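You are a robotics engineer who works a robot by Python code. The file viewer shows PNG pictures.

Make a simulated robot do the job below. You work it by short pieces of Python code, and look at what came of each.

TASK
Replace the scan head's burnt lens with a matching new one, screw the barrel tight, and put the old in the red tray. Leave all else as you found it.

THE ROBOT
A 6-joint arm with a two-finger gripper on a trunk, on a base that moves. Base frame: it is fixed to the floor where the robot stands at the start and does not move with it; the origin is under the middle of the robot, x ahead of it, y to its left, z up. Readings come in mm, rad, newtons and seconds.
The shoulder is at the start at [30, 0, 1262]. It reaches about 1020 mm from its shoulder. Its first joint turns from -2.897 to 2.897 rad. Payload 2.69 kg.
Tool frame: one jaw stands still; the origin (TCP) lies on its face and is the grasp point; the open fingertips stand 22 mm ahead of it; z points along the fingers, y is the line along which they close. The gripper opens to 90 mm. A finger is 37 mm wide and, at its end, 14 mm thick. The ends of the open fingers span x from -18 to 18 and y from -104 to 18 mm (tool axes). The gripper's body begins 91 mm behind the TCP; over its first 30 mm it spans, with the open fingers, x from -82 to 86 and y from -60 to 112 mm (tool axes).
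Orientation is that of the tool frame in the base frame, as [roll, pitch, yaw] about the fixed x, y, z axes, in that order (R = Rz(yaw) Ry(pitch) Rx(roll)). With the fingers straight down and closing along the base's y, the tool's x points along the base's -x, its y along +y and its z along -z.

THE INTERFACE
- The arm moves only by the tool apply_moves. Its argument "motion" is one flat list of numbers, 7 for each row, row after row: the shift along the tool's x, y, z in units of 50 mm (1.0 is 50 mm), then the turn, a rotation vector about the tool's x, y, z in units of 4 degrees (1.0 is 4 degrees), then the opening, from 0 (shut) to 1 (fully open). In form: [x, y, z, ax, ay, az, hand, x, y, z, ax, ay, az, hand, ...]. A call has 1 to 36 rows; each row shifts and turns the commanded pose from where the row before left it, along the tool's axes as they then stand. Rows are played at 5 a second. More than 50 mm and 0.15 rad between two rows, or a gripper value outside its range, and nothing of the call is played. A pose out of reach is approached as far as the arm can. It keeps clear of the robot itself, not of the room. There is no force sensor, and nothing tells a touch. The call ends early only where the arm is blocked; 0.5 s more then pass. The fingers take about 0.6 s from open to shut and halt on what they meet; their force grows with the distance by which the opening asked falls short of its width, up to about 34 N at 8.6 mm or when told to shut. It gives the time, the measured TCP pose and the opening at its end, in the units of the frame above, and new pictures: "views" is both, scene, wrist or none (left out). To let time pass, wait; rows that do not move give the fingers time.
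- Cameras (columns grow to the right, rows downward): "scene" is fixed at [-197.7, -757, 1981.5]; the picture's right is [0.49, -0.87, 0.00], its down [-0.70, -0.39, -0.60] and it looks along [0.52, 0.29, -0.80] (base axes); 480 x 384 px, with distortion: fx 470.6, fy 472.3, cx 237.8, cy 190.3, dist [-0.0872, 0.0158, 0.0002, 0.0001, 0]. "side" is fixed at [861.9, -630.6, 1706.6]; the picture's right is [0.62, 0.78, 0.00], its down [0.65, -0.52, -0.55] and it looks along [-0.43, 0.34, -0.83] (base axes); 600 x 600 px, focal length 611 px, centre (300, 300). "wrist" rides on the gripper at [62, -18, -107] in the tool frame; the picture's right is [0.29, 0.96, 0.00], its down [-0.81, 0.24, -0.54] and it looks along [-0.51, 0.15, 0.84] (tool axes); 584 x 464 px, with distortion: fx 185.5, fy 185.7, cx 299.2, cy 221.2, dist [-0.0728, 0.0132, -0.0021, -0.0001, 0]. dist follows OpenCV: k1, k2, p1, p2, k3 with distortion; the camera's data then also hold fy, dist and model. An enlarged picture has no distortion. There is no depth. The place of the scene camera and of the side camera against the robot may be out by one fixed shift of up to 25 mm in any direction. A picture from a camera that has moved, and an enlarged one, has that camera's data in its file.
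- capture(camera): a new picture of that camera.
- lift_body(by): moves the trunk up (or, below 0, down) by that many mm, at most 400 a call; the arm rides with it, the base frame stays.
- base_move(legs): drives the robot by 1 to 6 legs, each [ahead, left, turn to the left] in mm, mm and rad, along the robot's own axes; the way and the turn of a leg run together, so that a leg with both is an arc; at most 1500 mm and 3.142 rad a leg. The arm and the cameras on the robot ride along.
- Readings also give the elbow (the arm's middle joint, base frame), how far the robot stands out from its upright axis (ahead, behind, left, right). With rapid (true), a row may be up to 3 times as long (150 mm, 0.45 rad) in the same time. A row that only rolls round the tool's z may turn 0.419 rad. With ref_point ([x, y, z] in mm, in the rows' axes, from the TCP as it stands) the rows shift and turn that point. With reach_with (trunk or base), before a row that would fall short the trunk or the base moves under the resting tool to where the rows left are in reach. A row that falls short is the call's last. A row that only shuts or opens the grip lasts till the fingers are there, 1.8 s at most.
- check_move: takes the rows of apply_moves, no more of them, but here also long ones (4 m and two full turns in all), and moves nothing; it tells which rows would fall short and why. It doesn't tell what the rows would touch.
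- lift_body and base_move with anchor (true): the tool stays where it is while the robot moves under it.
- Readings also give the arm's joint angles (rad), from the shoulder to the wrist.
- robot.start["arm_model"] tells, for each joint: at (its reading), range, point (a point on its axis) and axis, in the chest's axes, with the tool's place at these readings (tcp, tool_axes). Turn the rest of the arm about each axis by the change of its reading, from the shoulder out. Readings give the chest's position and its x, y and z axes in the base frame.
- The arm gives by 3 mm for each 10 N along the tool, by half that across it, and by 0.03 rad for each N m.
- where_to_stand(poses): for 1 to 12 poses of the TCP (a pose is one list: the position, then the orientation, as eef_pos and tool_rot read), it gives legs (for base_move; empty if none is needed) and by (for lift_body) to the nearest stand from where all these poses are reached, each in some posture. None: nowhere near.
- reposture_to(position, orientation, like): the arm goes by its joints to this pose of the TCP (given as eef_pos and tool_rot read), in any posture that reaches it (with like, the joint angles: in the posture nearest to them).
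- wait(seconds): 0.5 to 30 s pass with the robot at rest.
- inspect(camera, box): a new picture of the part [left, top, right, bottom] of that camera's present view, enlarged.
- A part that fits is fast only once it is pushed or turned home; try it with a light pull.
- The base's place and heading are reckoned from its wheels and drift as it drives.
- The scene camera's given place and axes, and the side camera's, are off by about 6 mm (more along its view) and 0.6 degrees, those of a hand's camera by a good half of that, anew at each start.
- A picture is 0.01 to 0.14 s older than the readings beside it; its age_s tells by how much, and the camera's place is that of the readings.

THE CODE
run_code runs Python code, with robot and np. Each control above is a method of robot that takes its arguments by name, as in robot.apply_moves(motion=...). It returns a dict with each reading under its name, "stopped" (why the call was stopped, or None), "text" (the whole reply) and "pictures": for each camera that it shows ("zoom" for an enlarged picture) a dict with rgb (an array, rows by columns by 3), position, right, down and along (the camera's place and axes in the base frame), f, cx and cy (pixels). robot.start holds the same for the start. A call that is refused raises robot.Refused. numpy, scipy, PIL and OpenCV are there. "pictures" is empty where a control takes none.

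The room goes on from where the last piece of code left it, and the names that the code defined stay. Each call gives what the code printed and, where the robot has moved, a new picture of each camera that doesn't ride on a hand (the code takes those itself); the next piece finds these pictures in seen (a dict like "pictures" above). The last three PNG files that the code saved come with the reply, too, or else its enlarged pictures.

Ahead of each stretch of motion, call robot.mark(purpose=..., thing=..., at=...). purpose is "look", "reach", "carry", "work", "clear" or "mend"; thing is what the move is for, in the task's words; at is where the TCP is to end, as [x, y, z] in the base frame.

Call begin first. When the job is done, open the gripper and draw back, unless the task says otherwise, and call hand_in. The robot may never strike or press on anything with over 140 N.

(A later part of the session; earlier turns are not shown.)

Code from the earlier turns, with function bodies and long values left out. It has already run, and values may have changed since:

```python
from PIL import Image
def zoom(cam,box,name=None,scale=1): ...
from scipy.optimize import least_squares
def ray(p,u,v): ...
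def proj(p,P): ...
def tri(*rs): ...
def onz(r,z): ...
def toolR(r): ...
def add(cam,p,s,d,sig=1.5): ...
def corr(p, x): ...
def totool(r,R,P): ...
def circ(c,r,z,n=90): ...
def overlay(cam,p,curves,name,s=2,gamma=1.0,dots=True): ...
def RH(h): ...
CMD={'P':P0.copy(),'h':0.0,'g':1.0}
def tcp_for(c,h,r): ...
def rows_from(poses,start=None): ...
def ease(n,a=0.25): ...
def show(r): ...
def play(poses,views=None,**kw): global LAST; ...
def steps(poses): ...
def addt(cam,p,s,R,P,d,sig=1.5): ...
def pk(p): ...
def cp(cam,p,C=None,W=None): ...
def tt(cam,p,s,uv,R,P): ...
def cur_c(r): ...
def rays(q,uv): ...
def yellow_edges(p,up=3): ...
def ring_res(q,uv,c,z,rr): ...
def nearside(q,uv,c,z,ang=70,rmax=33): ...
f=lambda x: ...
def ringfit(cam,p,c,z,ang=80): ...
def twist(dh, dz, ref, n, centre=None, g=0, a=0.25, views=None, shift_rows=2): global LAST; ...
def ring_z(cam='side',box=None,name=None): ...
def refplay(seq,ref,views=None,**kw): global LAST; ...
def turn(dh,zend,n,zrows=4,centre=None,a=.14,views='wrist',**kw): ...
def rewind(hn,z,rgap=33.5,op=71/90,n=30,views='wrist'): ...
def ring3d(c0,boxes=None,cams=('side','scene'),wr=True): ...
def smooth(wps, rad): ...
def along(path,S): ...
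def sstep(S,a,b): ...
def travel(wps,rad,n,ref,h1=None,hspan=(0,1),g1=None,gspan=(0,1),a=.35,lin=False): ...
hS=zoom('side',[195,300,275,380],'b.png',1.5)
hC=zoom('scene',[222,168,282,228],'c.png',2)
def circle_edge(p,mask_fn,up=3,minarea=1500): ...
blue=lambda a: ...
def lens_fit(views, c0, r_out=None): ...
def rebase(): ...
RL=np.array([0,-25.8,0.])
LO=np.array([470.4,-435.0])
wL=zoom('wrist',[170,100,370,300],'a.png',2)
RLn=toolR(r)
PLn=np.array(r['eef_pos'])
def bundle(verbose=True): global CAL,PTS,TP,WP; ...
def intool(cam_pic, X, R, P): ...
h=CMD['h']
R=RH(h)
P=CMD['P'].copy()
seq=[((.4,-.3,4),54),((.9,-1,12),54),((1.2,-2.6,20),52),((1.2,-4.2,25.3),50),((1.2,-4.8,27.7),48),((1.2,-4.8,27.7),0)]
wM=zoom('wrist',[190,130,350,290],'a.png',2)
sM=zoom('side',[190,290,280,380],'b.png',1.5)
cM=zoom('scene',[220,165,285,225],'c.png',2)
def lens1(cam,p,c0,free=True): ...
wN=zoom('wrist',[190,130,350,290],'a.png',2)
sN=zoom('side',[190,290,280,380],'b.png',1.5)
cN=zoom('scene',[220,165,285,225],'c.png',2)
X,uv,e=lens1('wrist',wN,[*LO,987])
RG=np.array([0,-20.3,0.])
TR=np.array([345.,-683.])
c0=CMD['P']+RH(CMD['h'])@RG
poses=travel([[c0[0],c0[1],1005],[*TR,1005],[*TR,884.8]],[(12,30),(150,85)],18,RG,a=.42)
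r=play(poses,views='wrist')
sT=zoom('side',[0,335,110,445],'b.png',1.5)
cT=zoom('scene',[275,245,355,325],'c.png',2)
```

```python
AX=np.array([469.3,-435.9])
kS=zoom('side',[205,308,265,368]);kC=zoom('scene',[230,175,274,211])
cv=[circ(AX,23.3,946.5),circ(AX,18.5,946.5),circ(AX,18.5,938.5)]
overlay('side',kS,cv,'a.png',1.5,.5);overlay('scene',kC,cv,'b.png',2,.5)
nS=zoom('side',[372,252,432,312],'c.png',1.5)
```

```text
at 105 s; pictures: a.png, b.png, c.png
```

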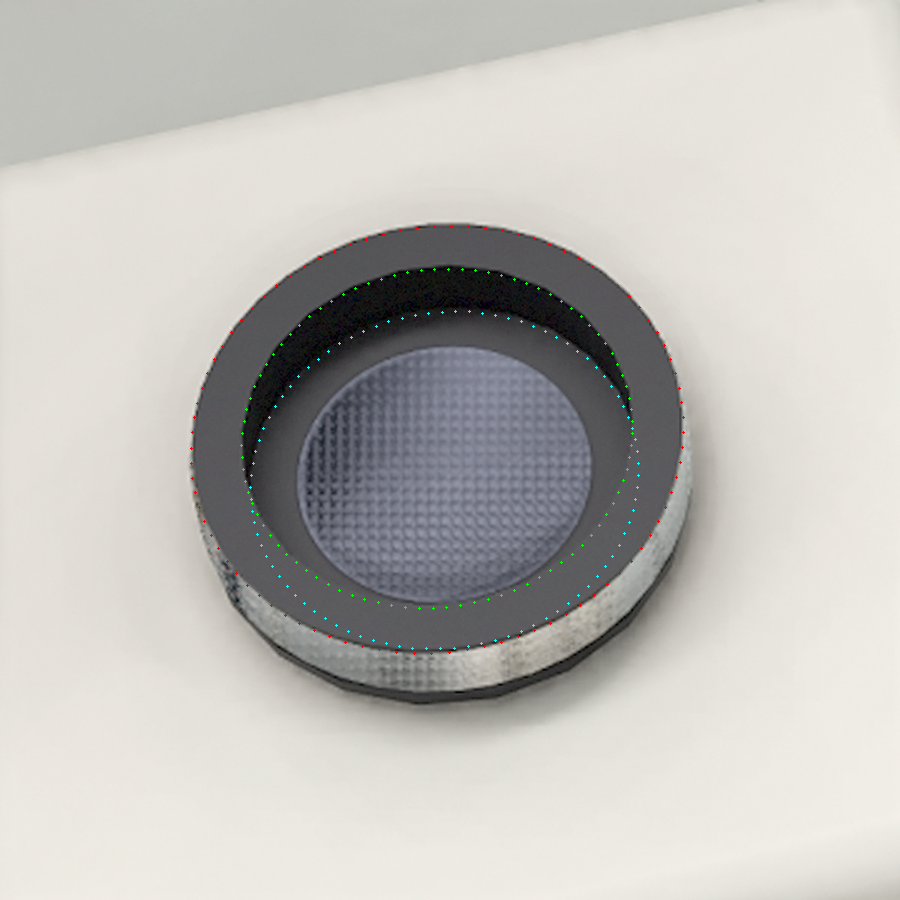

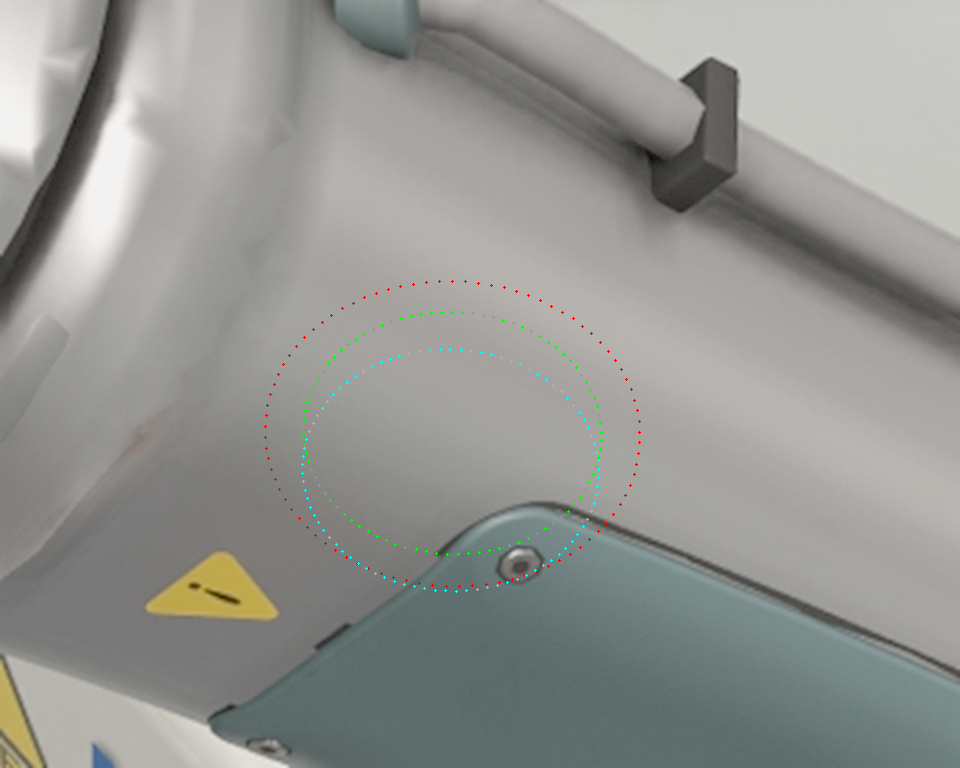

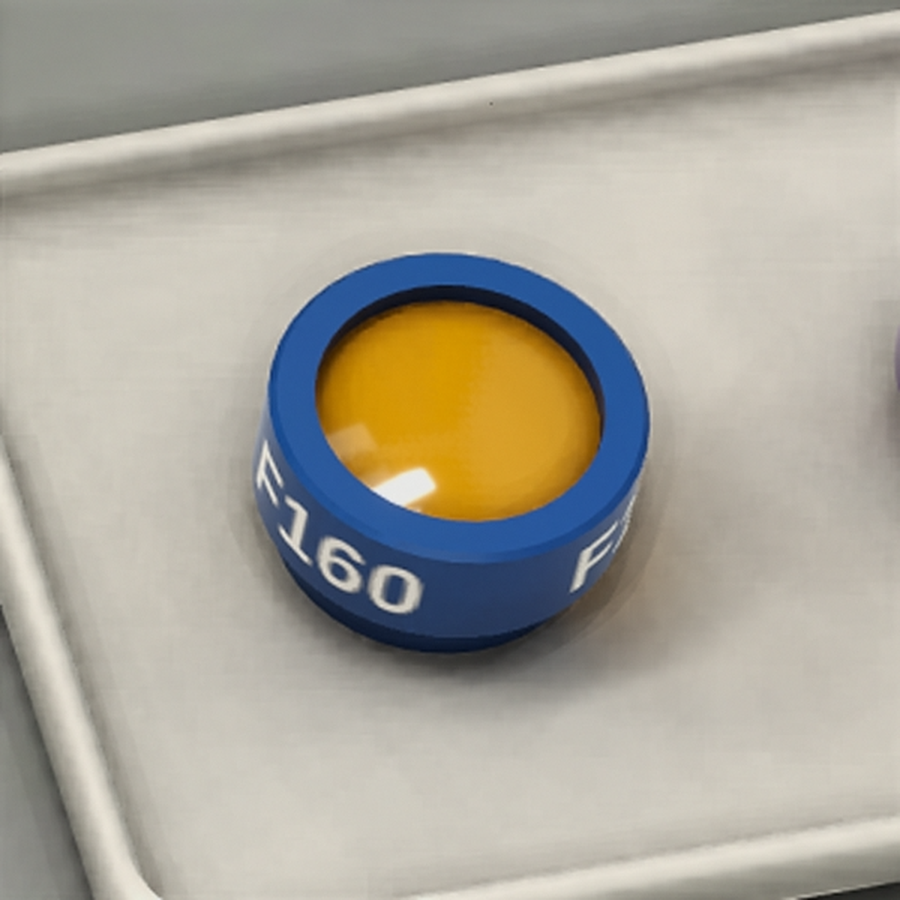

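```python
h=CMD['h'];ty=RH(h)[:,1];P=CMD['P'].copy()
pre=[(P+[0,0,-1.2],h,0),(P+[0,0,-1.2],h,54/90),(P+[0,0,-1.2]+ty*1,h,54/90),(P+ty*4+[0,0,1],h,54/90)]
robot.mark(purpose='clear',thing='burnt lens',at=[float(x) for x in pre[-1][0]])
r=play(pre)
LN=np.array([515.6,-136.3]);c0=CMD['P']+RH(h)@RL
poses=travel([[c0[0],c0[1],995],[*LN,995],[*LN,912]],[(85,110),(170,70)],24,RL,a=.38)
print(steps(poses));print(np.array([p[0]+RH(p[1])@RL for p in poses]).round(0).tolist())
robot.mark(purpose='reach',thing='new lens',at=[float(x) for x in tcp_for([*LN,884],h,20.6)])
r=play(poses,views='wrist')
wP=zoom('wrist',[190,110,350,270],'a.png',2);sP=zoom('side',[360,225,450,315],'b.png',1.5);zoom('side',[0,335,110,445],'c.png',1.5)
X,uv,e=lens1('wrist',wP,[*LN,878.1]);print(X,e,toolR(r).T@(X-r['eef_pos']))
```

```text
t 106.3 stopped None pos [352.2, -658.8, 885.4] err [ 0.   1.  -0.4] h -0.3 dh 0.0024 tilt [0.0023 0.0041] gap 54.6 q [1.119, 1.342, 0.0, 0.862, 0.005, 0.935, -0.822]
(24, np.float64(46.5), np.float64(0.0))
[[345.0, -684.0, 888.0], [345.0, -684.0, 896.0], [345.0, -684.0, 909.0], [345.0, -683.0, 927.0], [347.0, -677.0, 948.0], [352.0, -661.0, 971.0], [360.0, -634.0, 987.0], [371.0, -598.0, 994.0], [384.0, -557.0, 995.0], [398.0, -513.0, 995.0], [412.0, -468.0, 995.0], [426.0, -424.0, 995.0], [440.0, -380.0, 995.0], [454.0, -335.0, 995.0], [467.0, -291.0, 995.0], [480.0, -250.0, 993.0], [492.0, -213.0, 988.0], [501.0, -183.0, 980.0], [509.0, -159.0, 967.0], [513.0, -143.0, 951.0], [515.0, -137.0, 935.0], [516.0, -136.0, 922.0], [516.0, -136.0, 915.0], [516.0, -136.0, 912.0]]
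t 111.4 stopped None pos [521.9, -110.2, 910.1] err [-1.3  1.5 -1.9] h -0.3 dh 0.0014 tilt [-0.0027 -0.0019] gap 54.6 q [0.22, 0.88, 0.0, 1.918, -0.005, 0.342, 0.086]
[ 515.22072789 -135.97315073  877.557795  ] (87, 92, np.float64(0.077)) [ -1.26318559 -26.51315011  32.60859264]
at 111 s; pictures: scene, side, a.png, b.png, c.png
```

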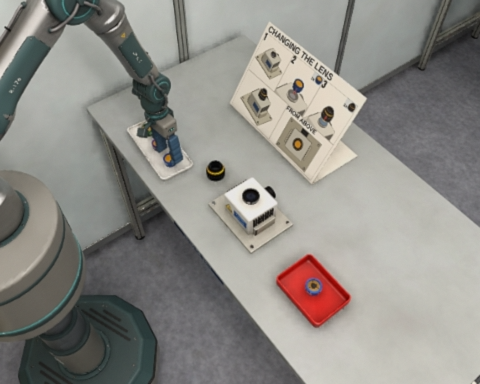

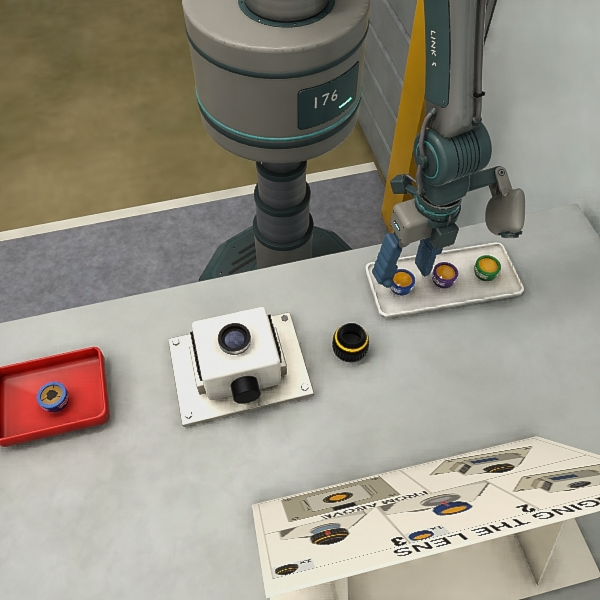

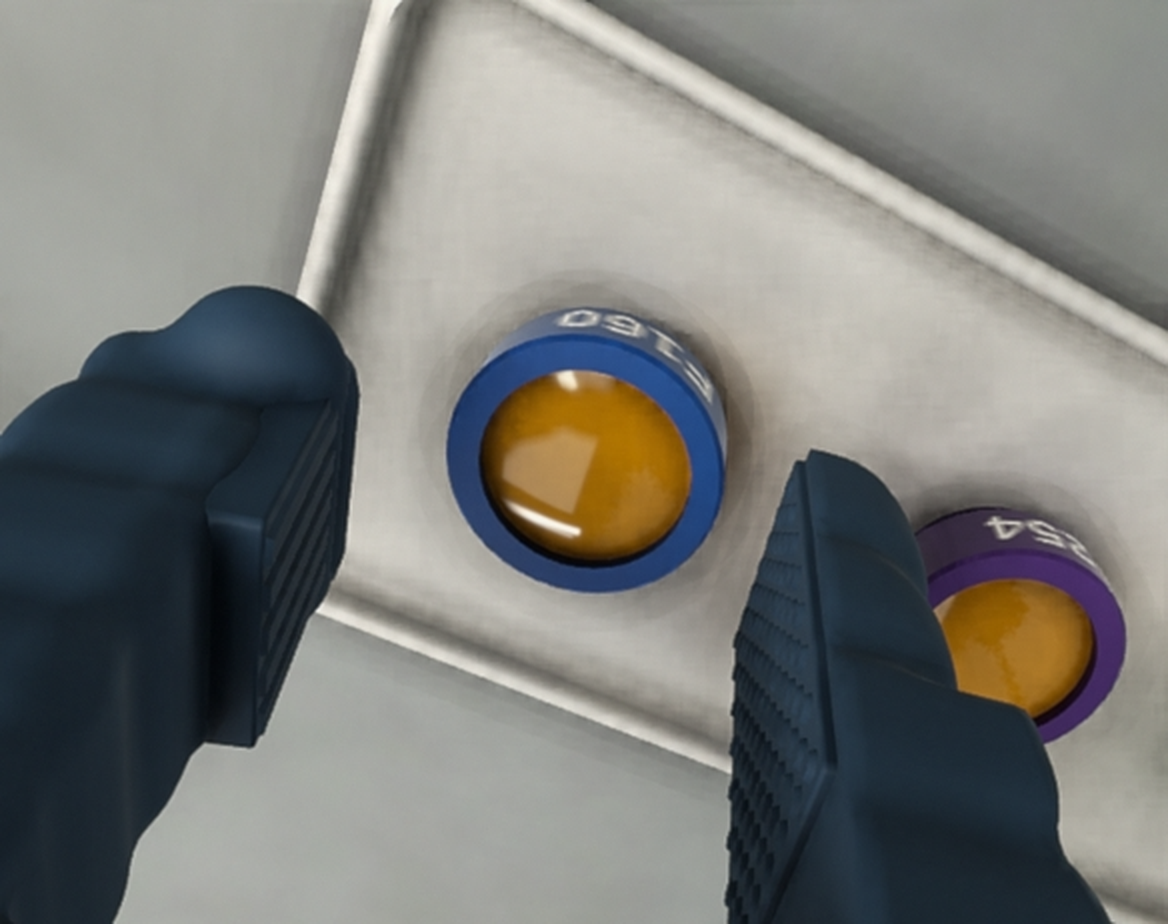

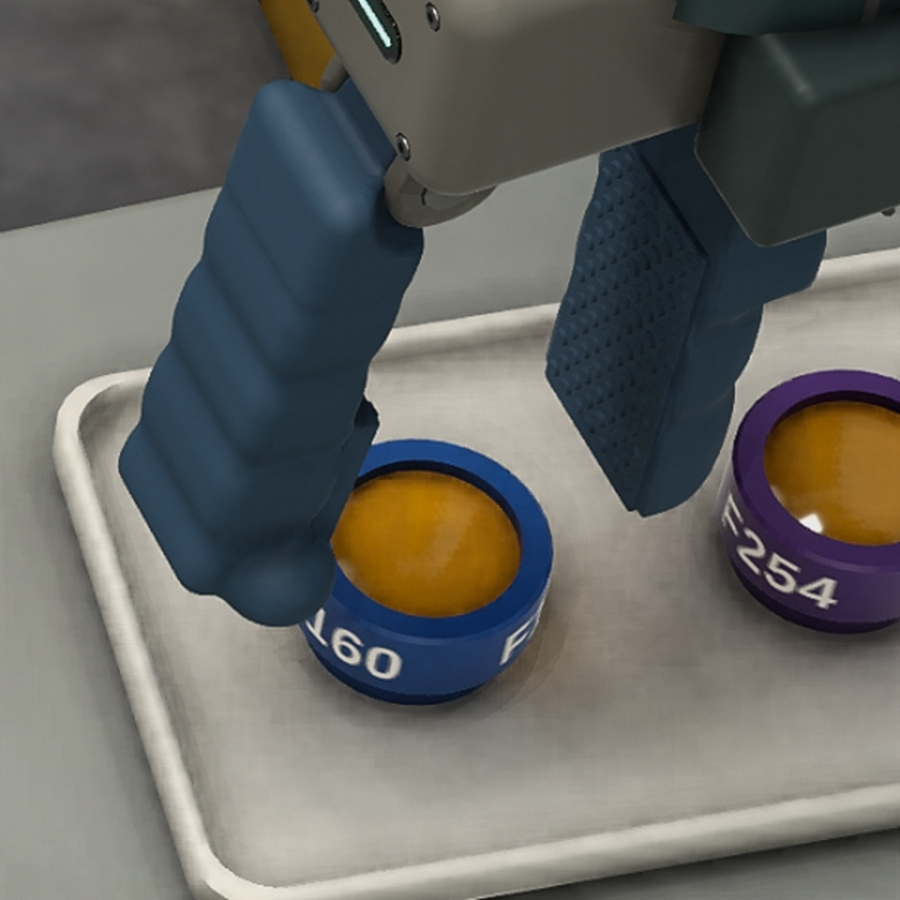

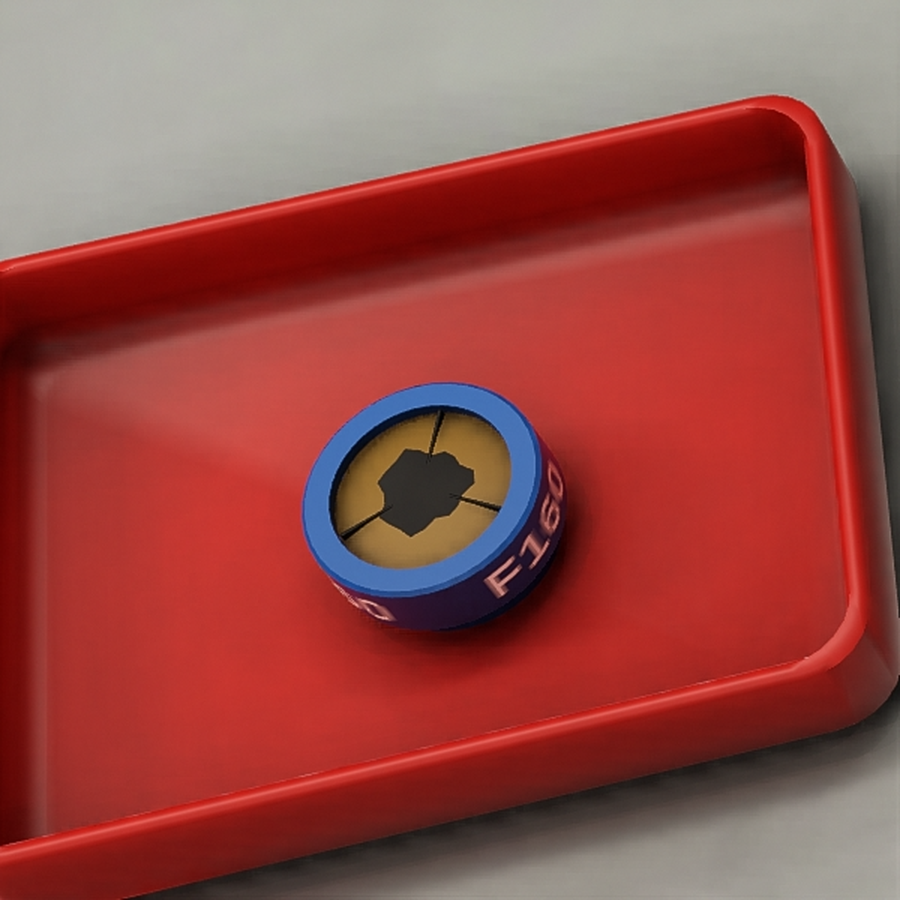

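```python
X,uv,e=lens1('wrist',wL,[*LO,963.1]);oldh=intool(wL,X,RLn,PLn);print(X,e,oldh)
X,uv,e=lens1('wrist',wP,[*LN,878.1]);newh=toolR(r).T@(X-r['eef_pos']);print(newh)
d=np.array([1.2,-4.8,27.7])+(newh-oldh);print(d)
kC=zoom('scene',[230,175,274,211]);overlay('scene',kC,[circ(AX,23.3,946.5),circ(AX,18.5,946.5),circ(AX,18.5,938.5)],'b.png',2,.5)
```

```text
[ 470.00931422 -435.31519239  961.67865099] (68, 74, np.float64(0.073)) [  0.87123589 -25.49758832  34.91535047]
[ -1.26318559 -26.51315011  32.60859264]
[-0.93442148 -5.8155618  25.39324217]
at 111 s; pictures: b.png
```

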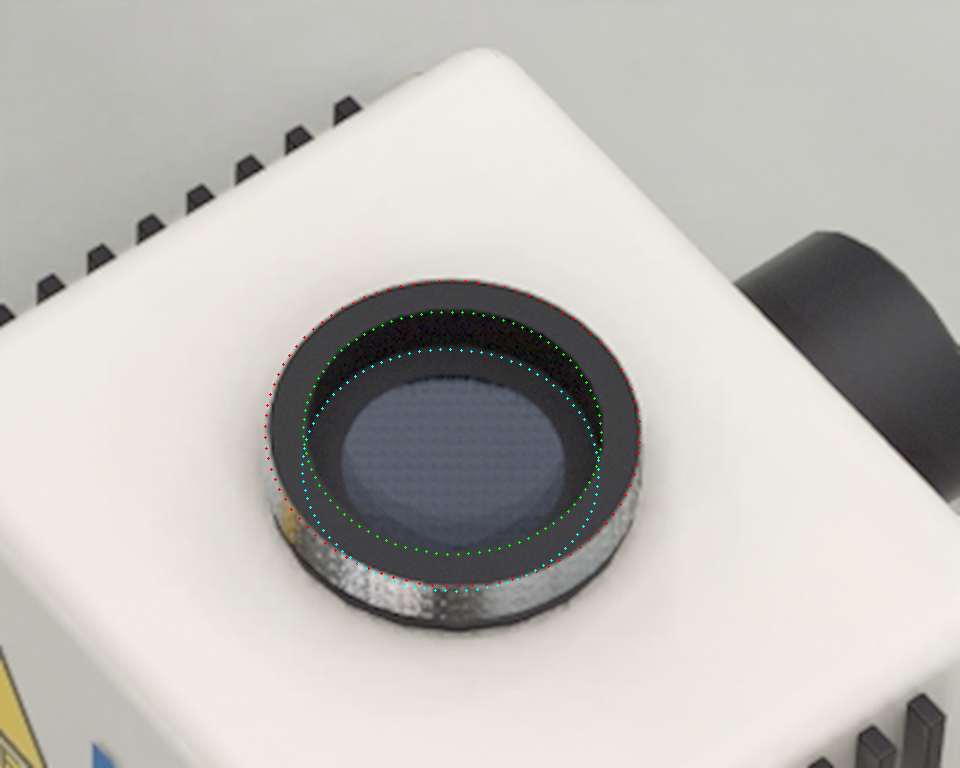

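```python
h=CMD['h'];R=RH(h);P=CMD['P'].copy()
seq=[((-.5,-.5,4),54),((-1.1,-1.8,11),54),((-1.4,-3.8,18.5),52),((-1.4,-5.6,23.2),49),((-1.4,-6.5,25.2),46),((-1.4,-6.5,25.2),0)]
poses=[(P+R@np.array(d),h,g/90) for d,g in seq]
r=play(poses,views='wrist')
wQ=zoom('wrist',[190,130,350,290],'a.png',2);sQ=zoom('side',[360,235,450,325],'b.png',1.5)
X,uv,e=lens1('wrist',wQ,[*LN,878.1]);print(X,e,toolR(r).T@(X-r['eef_pos']))
Image.fromarray(np.dstack([wN['rgb'][...,2],wQ['rgb'][...,2],wQ['rgb'][...,2]])).point(lambda v:min(255,v*2)).resize((1168,924),Image.LANCZOS).save('c.png')
```

```text
t 113.6 stopped None pos [521.8, -116.4, 885.3] err [-0.8  1.9 -1.5] h -0.3 dh 0.0024 tilt [0.0024 0.0009] gap 40.2 q [0.234, 0.935, 0.0, 1.895, 0.009, 0.305, 0.056]
[ 515.78686229 -136.32154728  877.31962935] (102, 115, np.float64(0.274)) [ -0.07659467 -20.82175168   7.94738805]
at 114 s; pictures: scene, side, a.png, b.png, c.png
```

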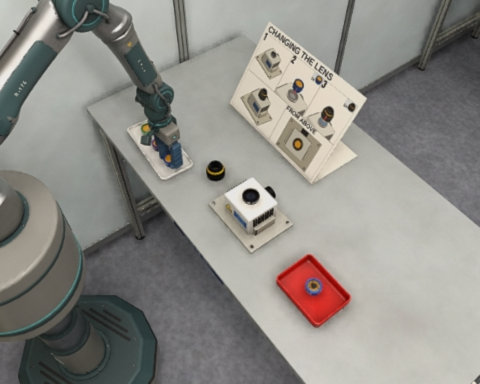

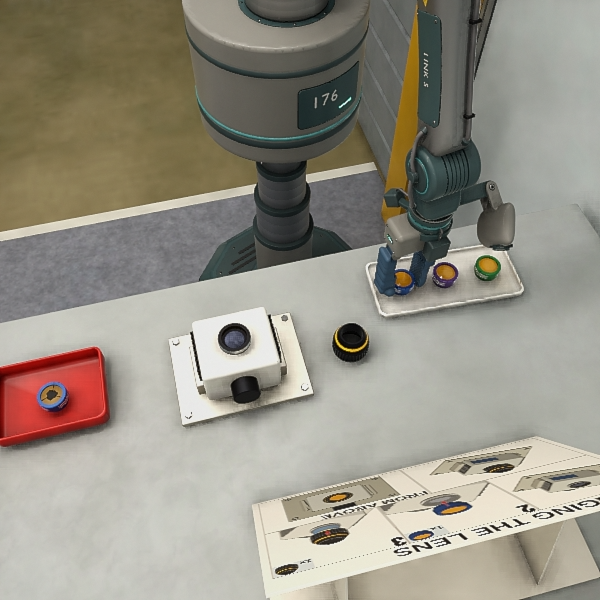

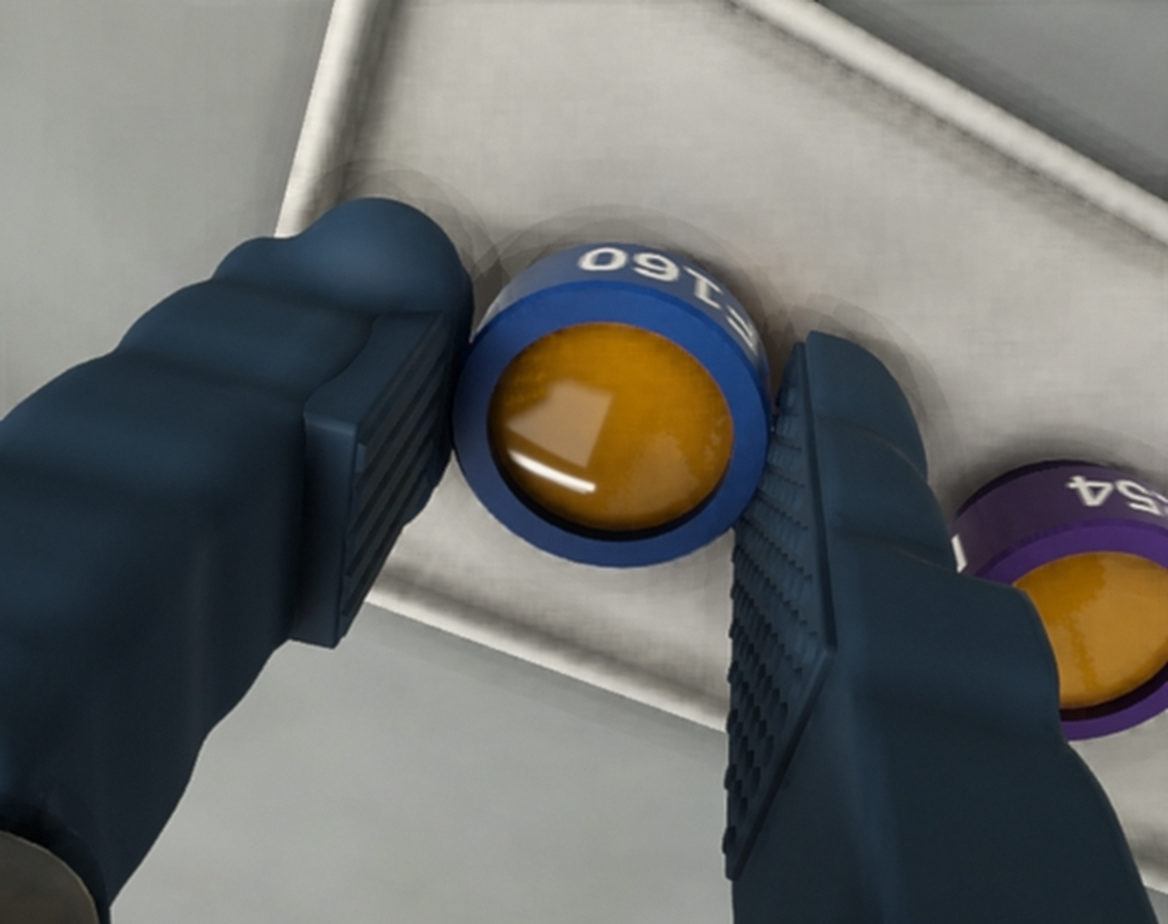

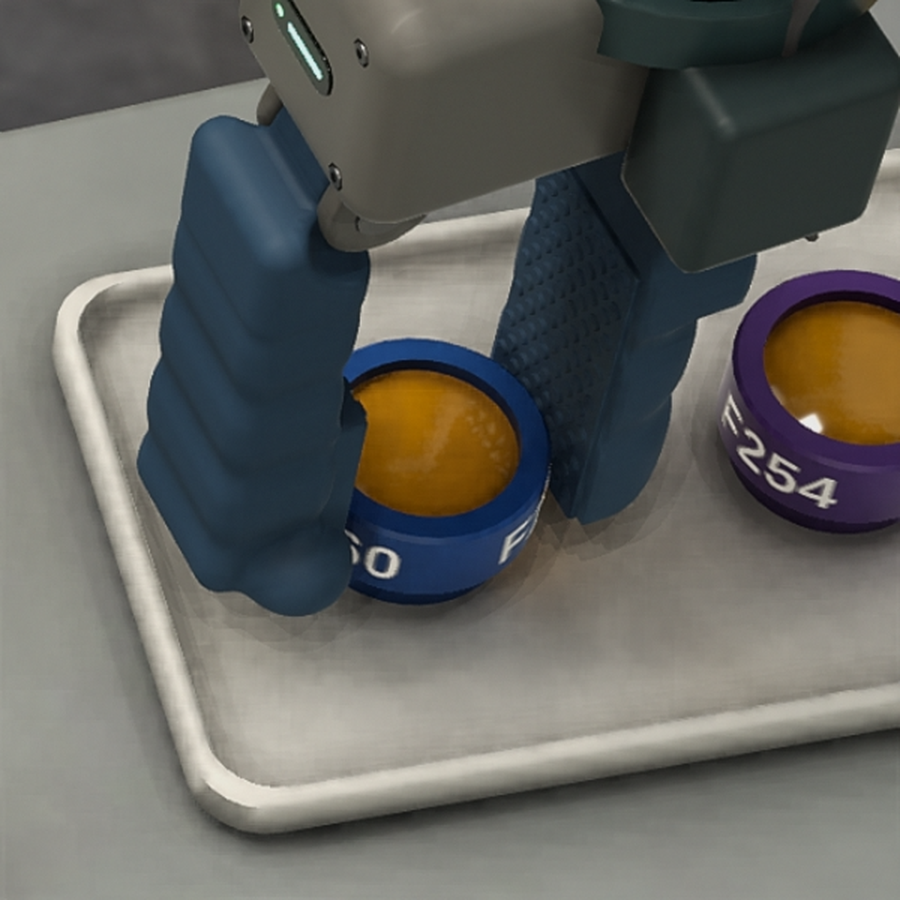

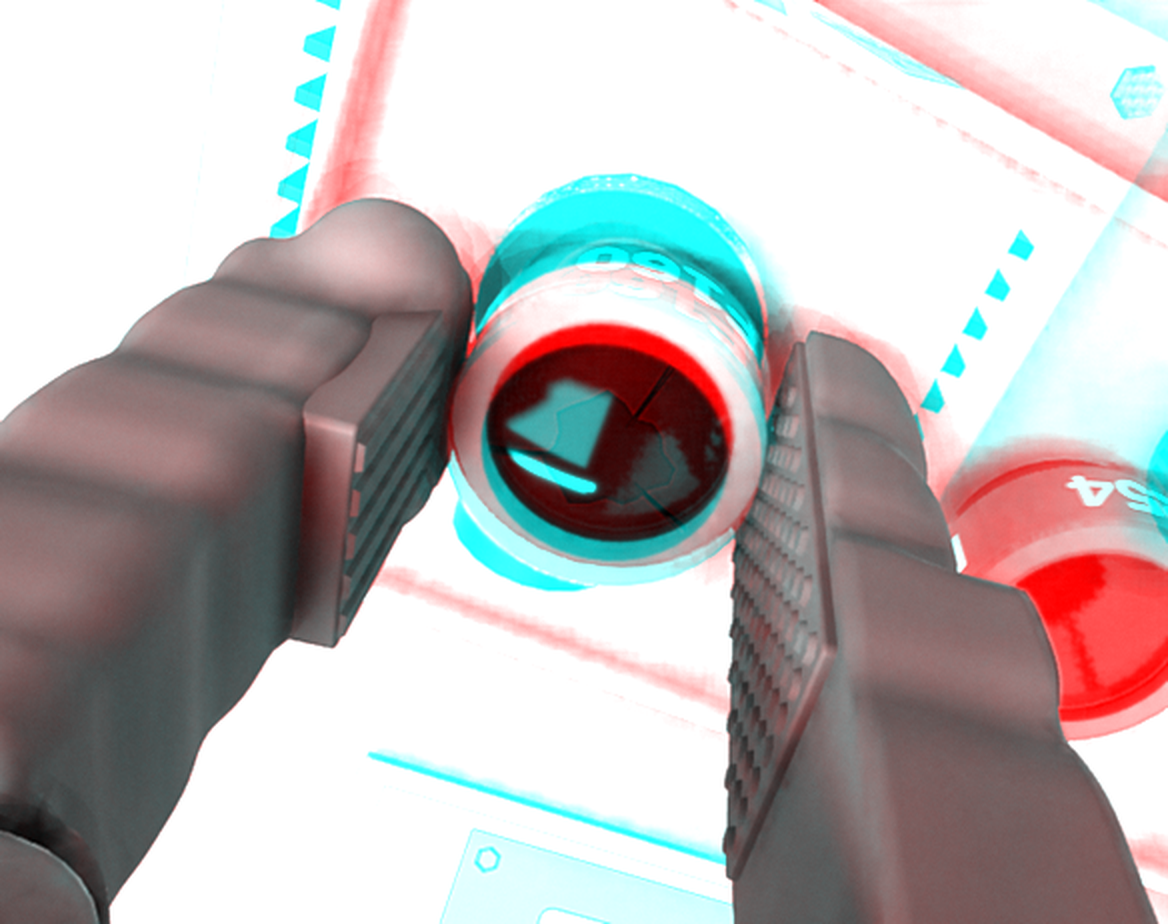

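```python
RG=np.array([0.4,-20.5,0.]);c0=CMD['P']+RH(CMD['h'])@RG
poses=travel([[c0[0],c0[1],1010],[*AX,1010],[*AX,984.5]],[(100,120),(90,22)],20,RG,a=.42)
print(steps(poses));print(np.array([p[0]+RH(p[1])@RG for p in poses]).round(0).tolist())
robot.mark(purpose='carry',thing='new lens',at=[float(x) for x in poses[-1][0]-[0,0,14]])
r=play(poses,views='wrist')
wR=zoom('wrist',[190,130,350,290],'a.png',2);sR=zoom('side',[190,290,280,380],'b.png',1.5);cR=zoom('scene',[220,165,285,225],'c.png',2)
```

```text
(20, np.float64(34.0), np.float64(0.0))
[[516.0, -138.0, 889.0], [516.0, -138.0, 895.0], [516.0, -138.0, 905.0], [516.0, -138.0, 919.0], [516.0, -140.0, 937.0], [515.0, -147.0, 958.0], [512.0, -162.0, 980.0], [509.0, -186.0, 997.0], [504.0, -218.0, 1007.0], [498.0, -252.0, 1010.0], [493.0, -285.0, 1010.0], [488.0, -319.0, 1010.0], [483.0, -349.0, 1010.0], [479.0, -375.0, 1009.0], [475.0, -397.0, 1007.0], [473.0, -415.0, 1004.0], [471.0, -428.0, 999.0], [469.0, -435.0, 992.0], [469.0, -436.0, 987.0], [469.0, -436.0, 984.0]]
t 117.9 stopped None pos [476.1, -414.7, 983.0] err [ 0.4  1.7 -1.5] h -0.3 dh 0.0024 tilt [0.0024 0.0009] gap 40.2 q [0.75, 0.88, 0.0, 1.581, 0.003, 0.677, -0.456]
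at 118 s; pictures: scene, side, a.png, b.png, c.png
```

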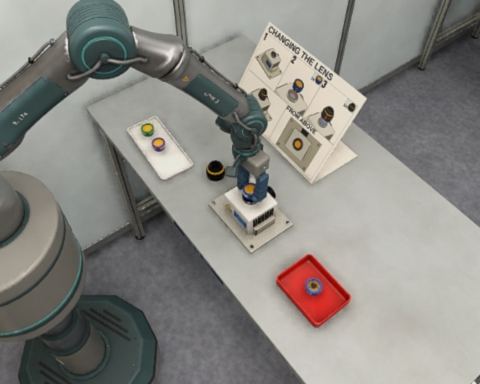

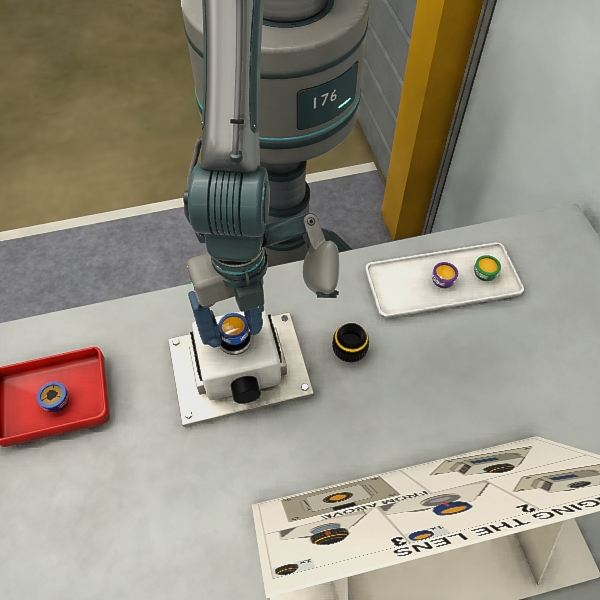

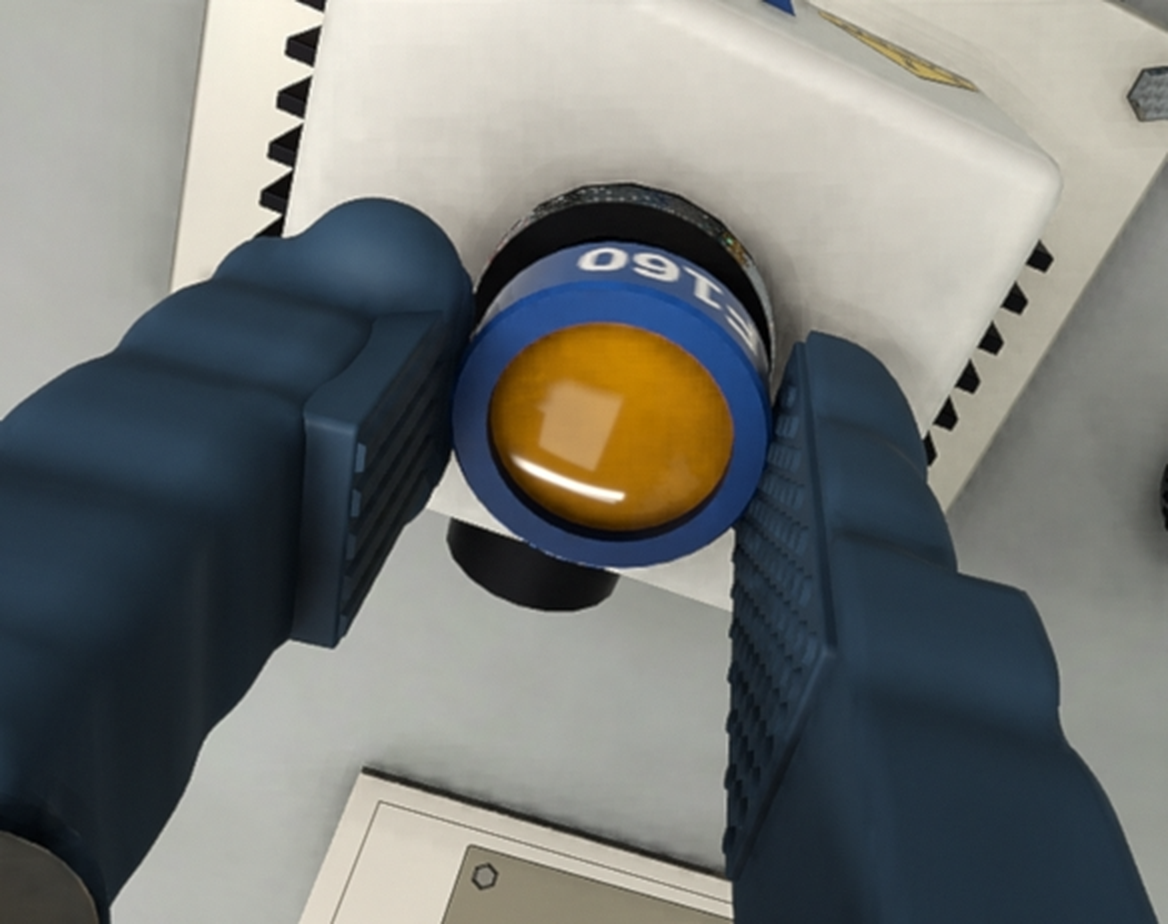

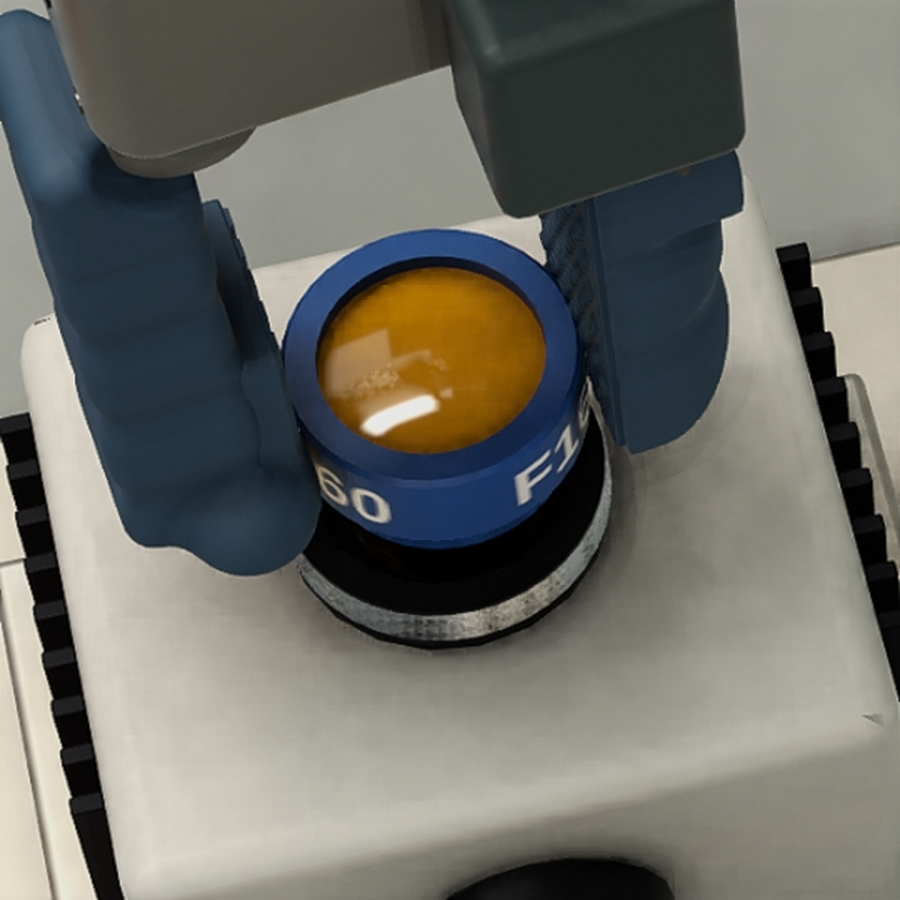

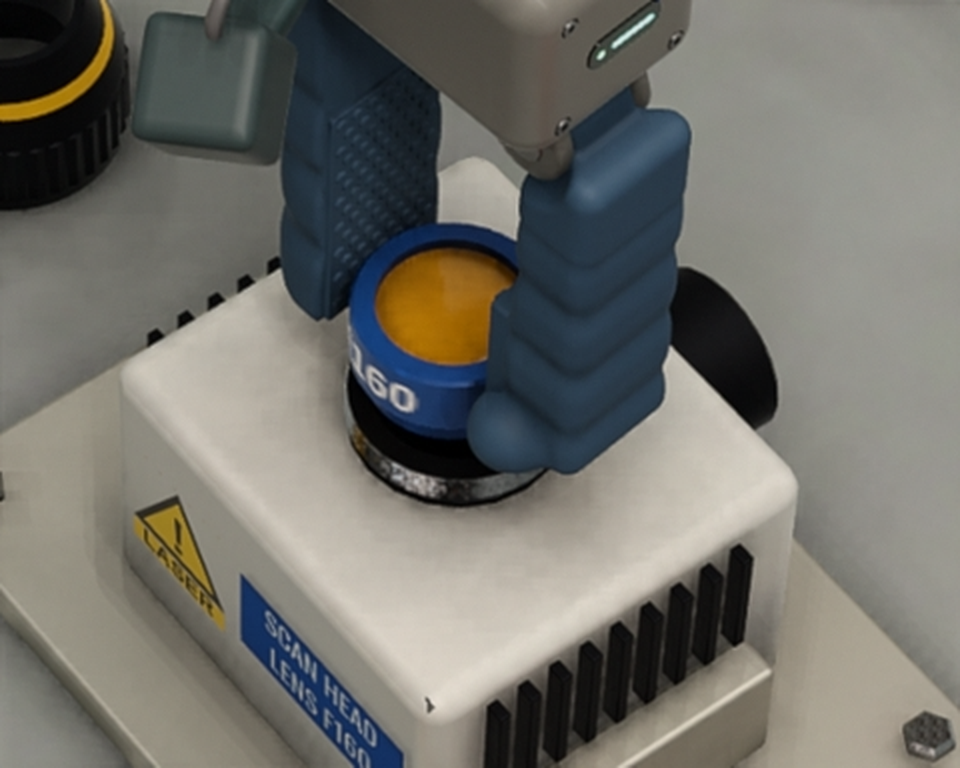

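```python
from scipy.ndimage import map_coordinates
def inner_edge(q,c,r0=15.9,span=100):
    # radial scans for the amber-to-blue edge on the camera's side of the rim
    rgb=q['rgb'].astype(float);sig=rgb[...,0]-rgb[...,2]
    e=np.arctan2(*(q['position'][:2]-c[:2])[::-1]);out=[]
    for a in e+np.radians(np.linspace(-span,span,61)):
        rr=np.linspace(r0-2.5,r0+2.5,51);X=np.stack([c[0]+rr*np.cos(a),c[1]+rr*np.sin(a),np.full(51,c[2])],1);uv=proj(q,X)
        s=map_coordinates(sig,[uv[:,1],uv[:,0]],order=1);lo,hi=s[-8:].mean(),s[:8].mean()
        g=map_coordinates(rgb[...,2]/(rgb[...,1]+1),[uv[-8:,1],uv[-8:,0]],order=1).mean()
        if hi>25 and lo<-25 and g>1.45:
            k=np.where((s[:-1]>(lo+hi)/2)&(s[1:]<=(lo+hi)/2))[0]
            if len(k):
                k=k[-1];t=(s[k]-(lo+hi)/2)/(s[k]-s[k+1]);out.append(uv[k]+t*(uv[k+1]-uv[k]))
    return np.array(out)
def lens3(views,c,span=65):
    c=np.array(c,float)
    for it in range(3):
        E=[(cp(cam,p),inner_edge(cp(cam,p),c,span=span)) for cam,p in views];E=[e for e in E if len(e[1])]
        def f(x):
            out=[]
            for q,uv in E:
                o,d=rays(q,uv);X=o+d*((x[2]-o[2])/d[:,2])[:,None];out.append(np.hypot(*(X[:,:2]-x[:2]).T)-15.9)
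            return np.concatenate(out)
        s=least_squares(f,c,loss='soft_l1',f_scale=.1);c=s.x
    return c.round(2),[len(e[1]) for e in E],np.abs(s.fun).mean().round(3)
print('old at rest',lens3([('side',hS),('scene',hC)],[*AX,963.3]))
print('old gripped',lens3([('side',sM),('scene',cM)],[*AX,963.3]))
print('old lifted',lens3([('side',sN),('scene',cN)],[*AX,987.3]))
print('new',lens3([('side',sR),('scene',cR)],[*AX,977]))
c=lens3([('side',sR),('scene',cR)],[*AX,977])[0]
cv=[circ(c,15.9,c[2]),circ(c,20.85,c[2]-.7),circ(c,20.85,c[2]-16.3),circ(AX,23.3,946.5)]
overlay('side',sR,cv,'a.png',1.5,.6);overlay('scene',cR,cv,'b.png',2,.6);overlay('wrist',wR,cv,'c.png',2,.6)
```

```text
old at rest (array([ 469.7 , -435.51,  963.49]), [58, 61], np.float64(0.063))
old gripped (array([ 469.62, -435.14,  963.69]), [55, 38], np.float64(0.042))
old lifted (array([ 470.31, -433.69,  986.52]), [53, 38], np.float64(0.084))
new (array([ 468.63, -434.16,  976.42]), [48, 42], np.float64(0.039))
at 118 s; pictures: a.png, b.png, c.png
```

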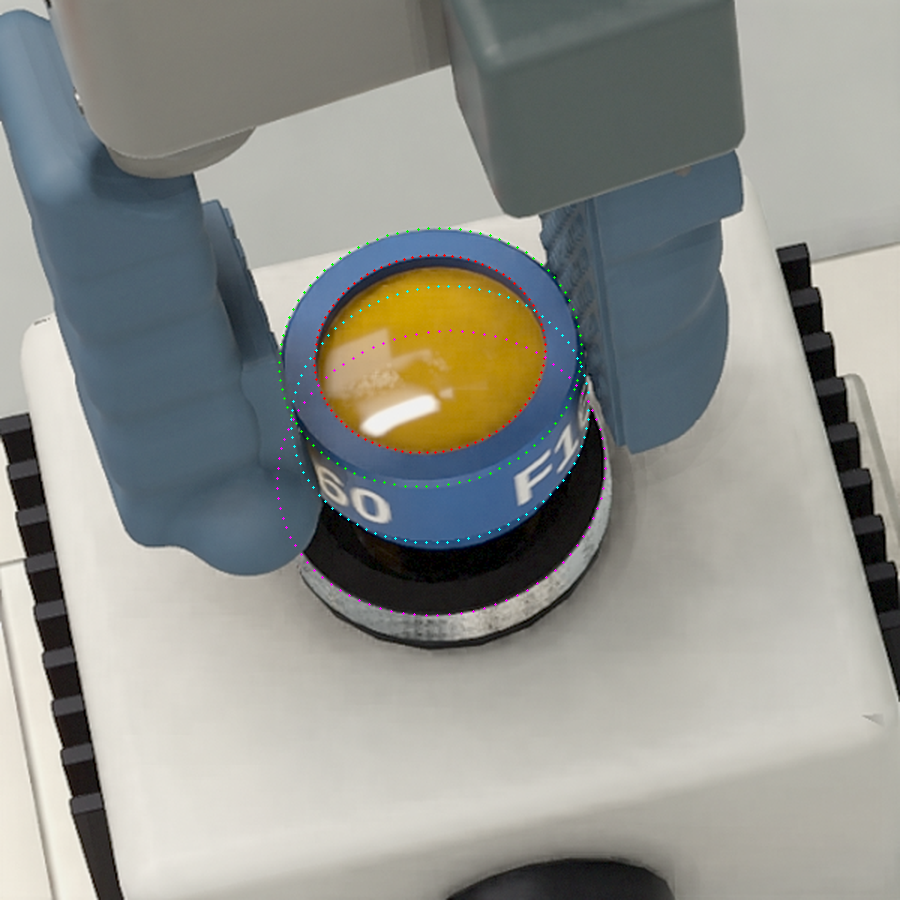

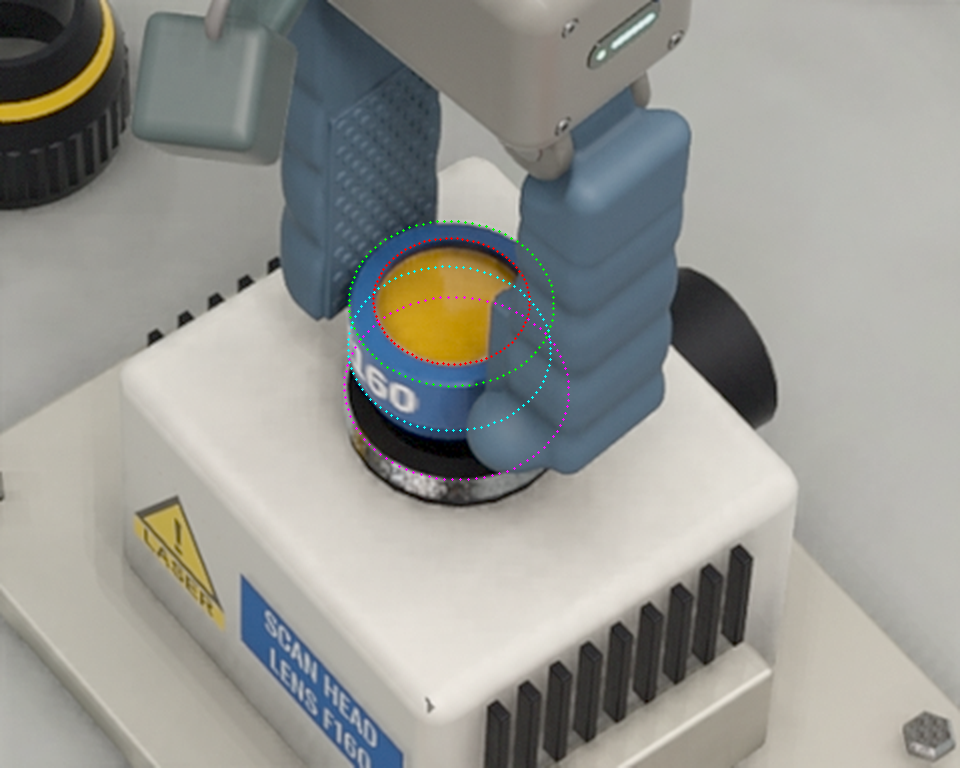

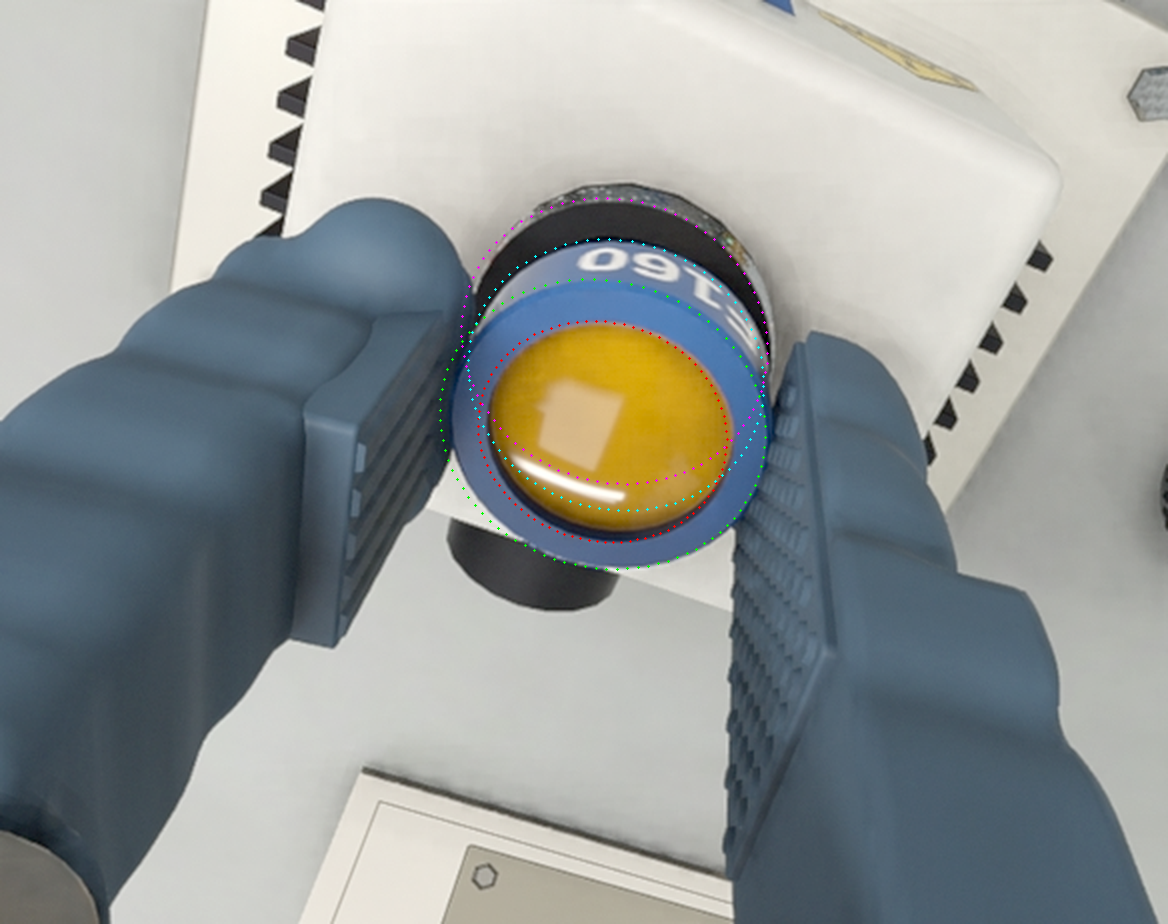

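```python
SC=np.array([469.45,-435.75])
def meas(z,names=(None,None)):
    s=zoom('side',[190,290,280,380],names[0],1.5);c=zoom('scene',[220,165,285,225],names[1],2)
    o=lens3([('side',s),('scene',c)],[*SC,z]);print('lens',o);return o[0]
P=CMD['P'].copy();d=np.r_[SC-c[:2],-3.3]
r=play([(P+d*[.7,.7,.5],CMD['h'],0),(P+d,CMD['h'],0)])
c=meas(973,('a.png','b.png'));print(SC-c[:2])
```

```text
t 118.6 stopped None pos [475.4, -418.3, 979.9] err [-1.2 -0.3 -1.3] h -0.3 dh 0.0024 tilt [0.003  0.0028] gap 40.2 q [0.754, 0.89, 0.0, 1.571, 0.005, 0.681, -0.459]
lens (array([ 469.2 , -436.33,  973.65]), [48, 43], np.float64(0.091))
[0.25 0.58]
at 119 s; pictures: scene, side, a.png, b.png
```

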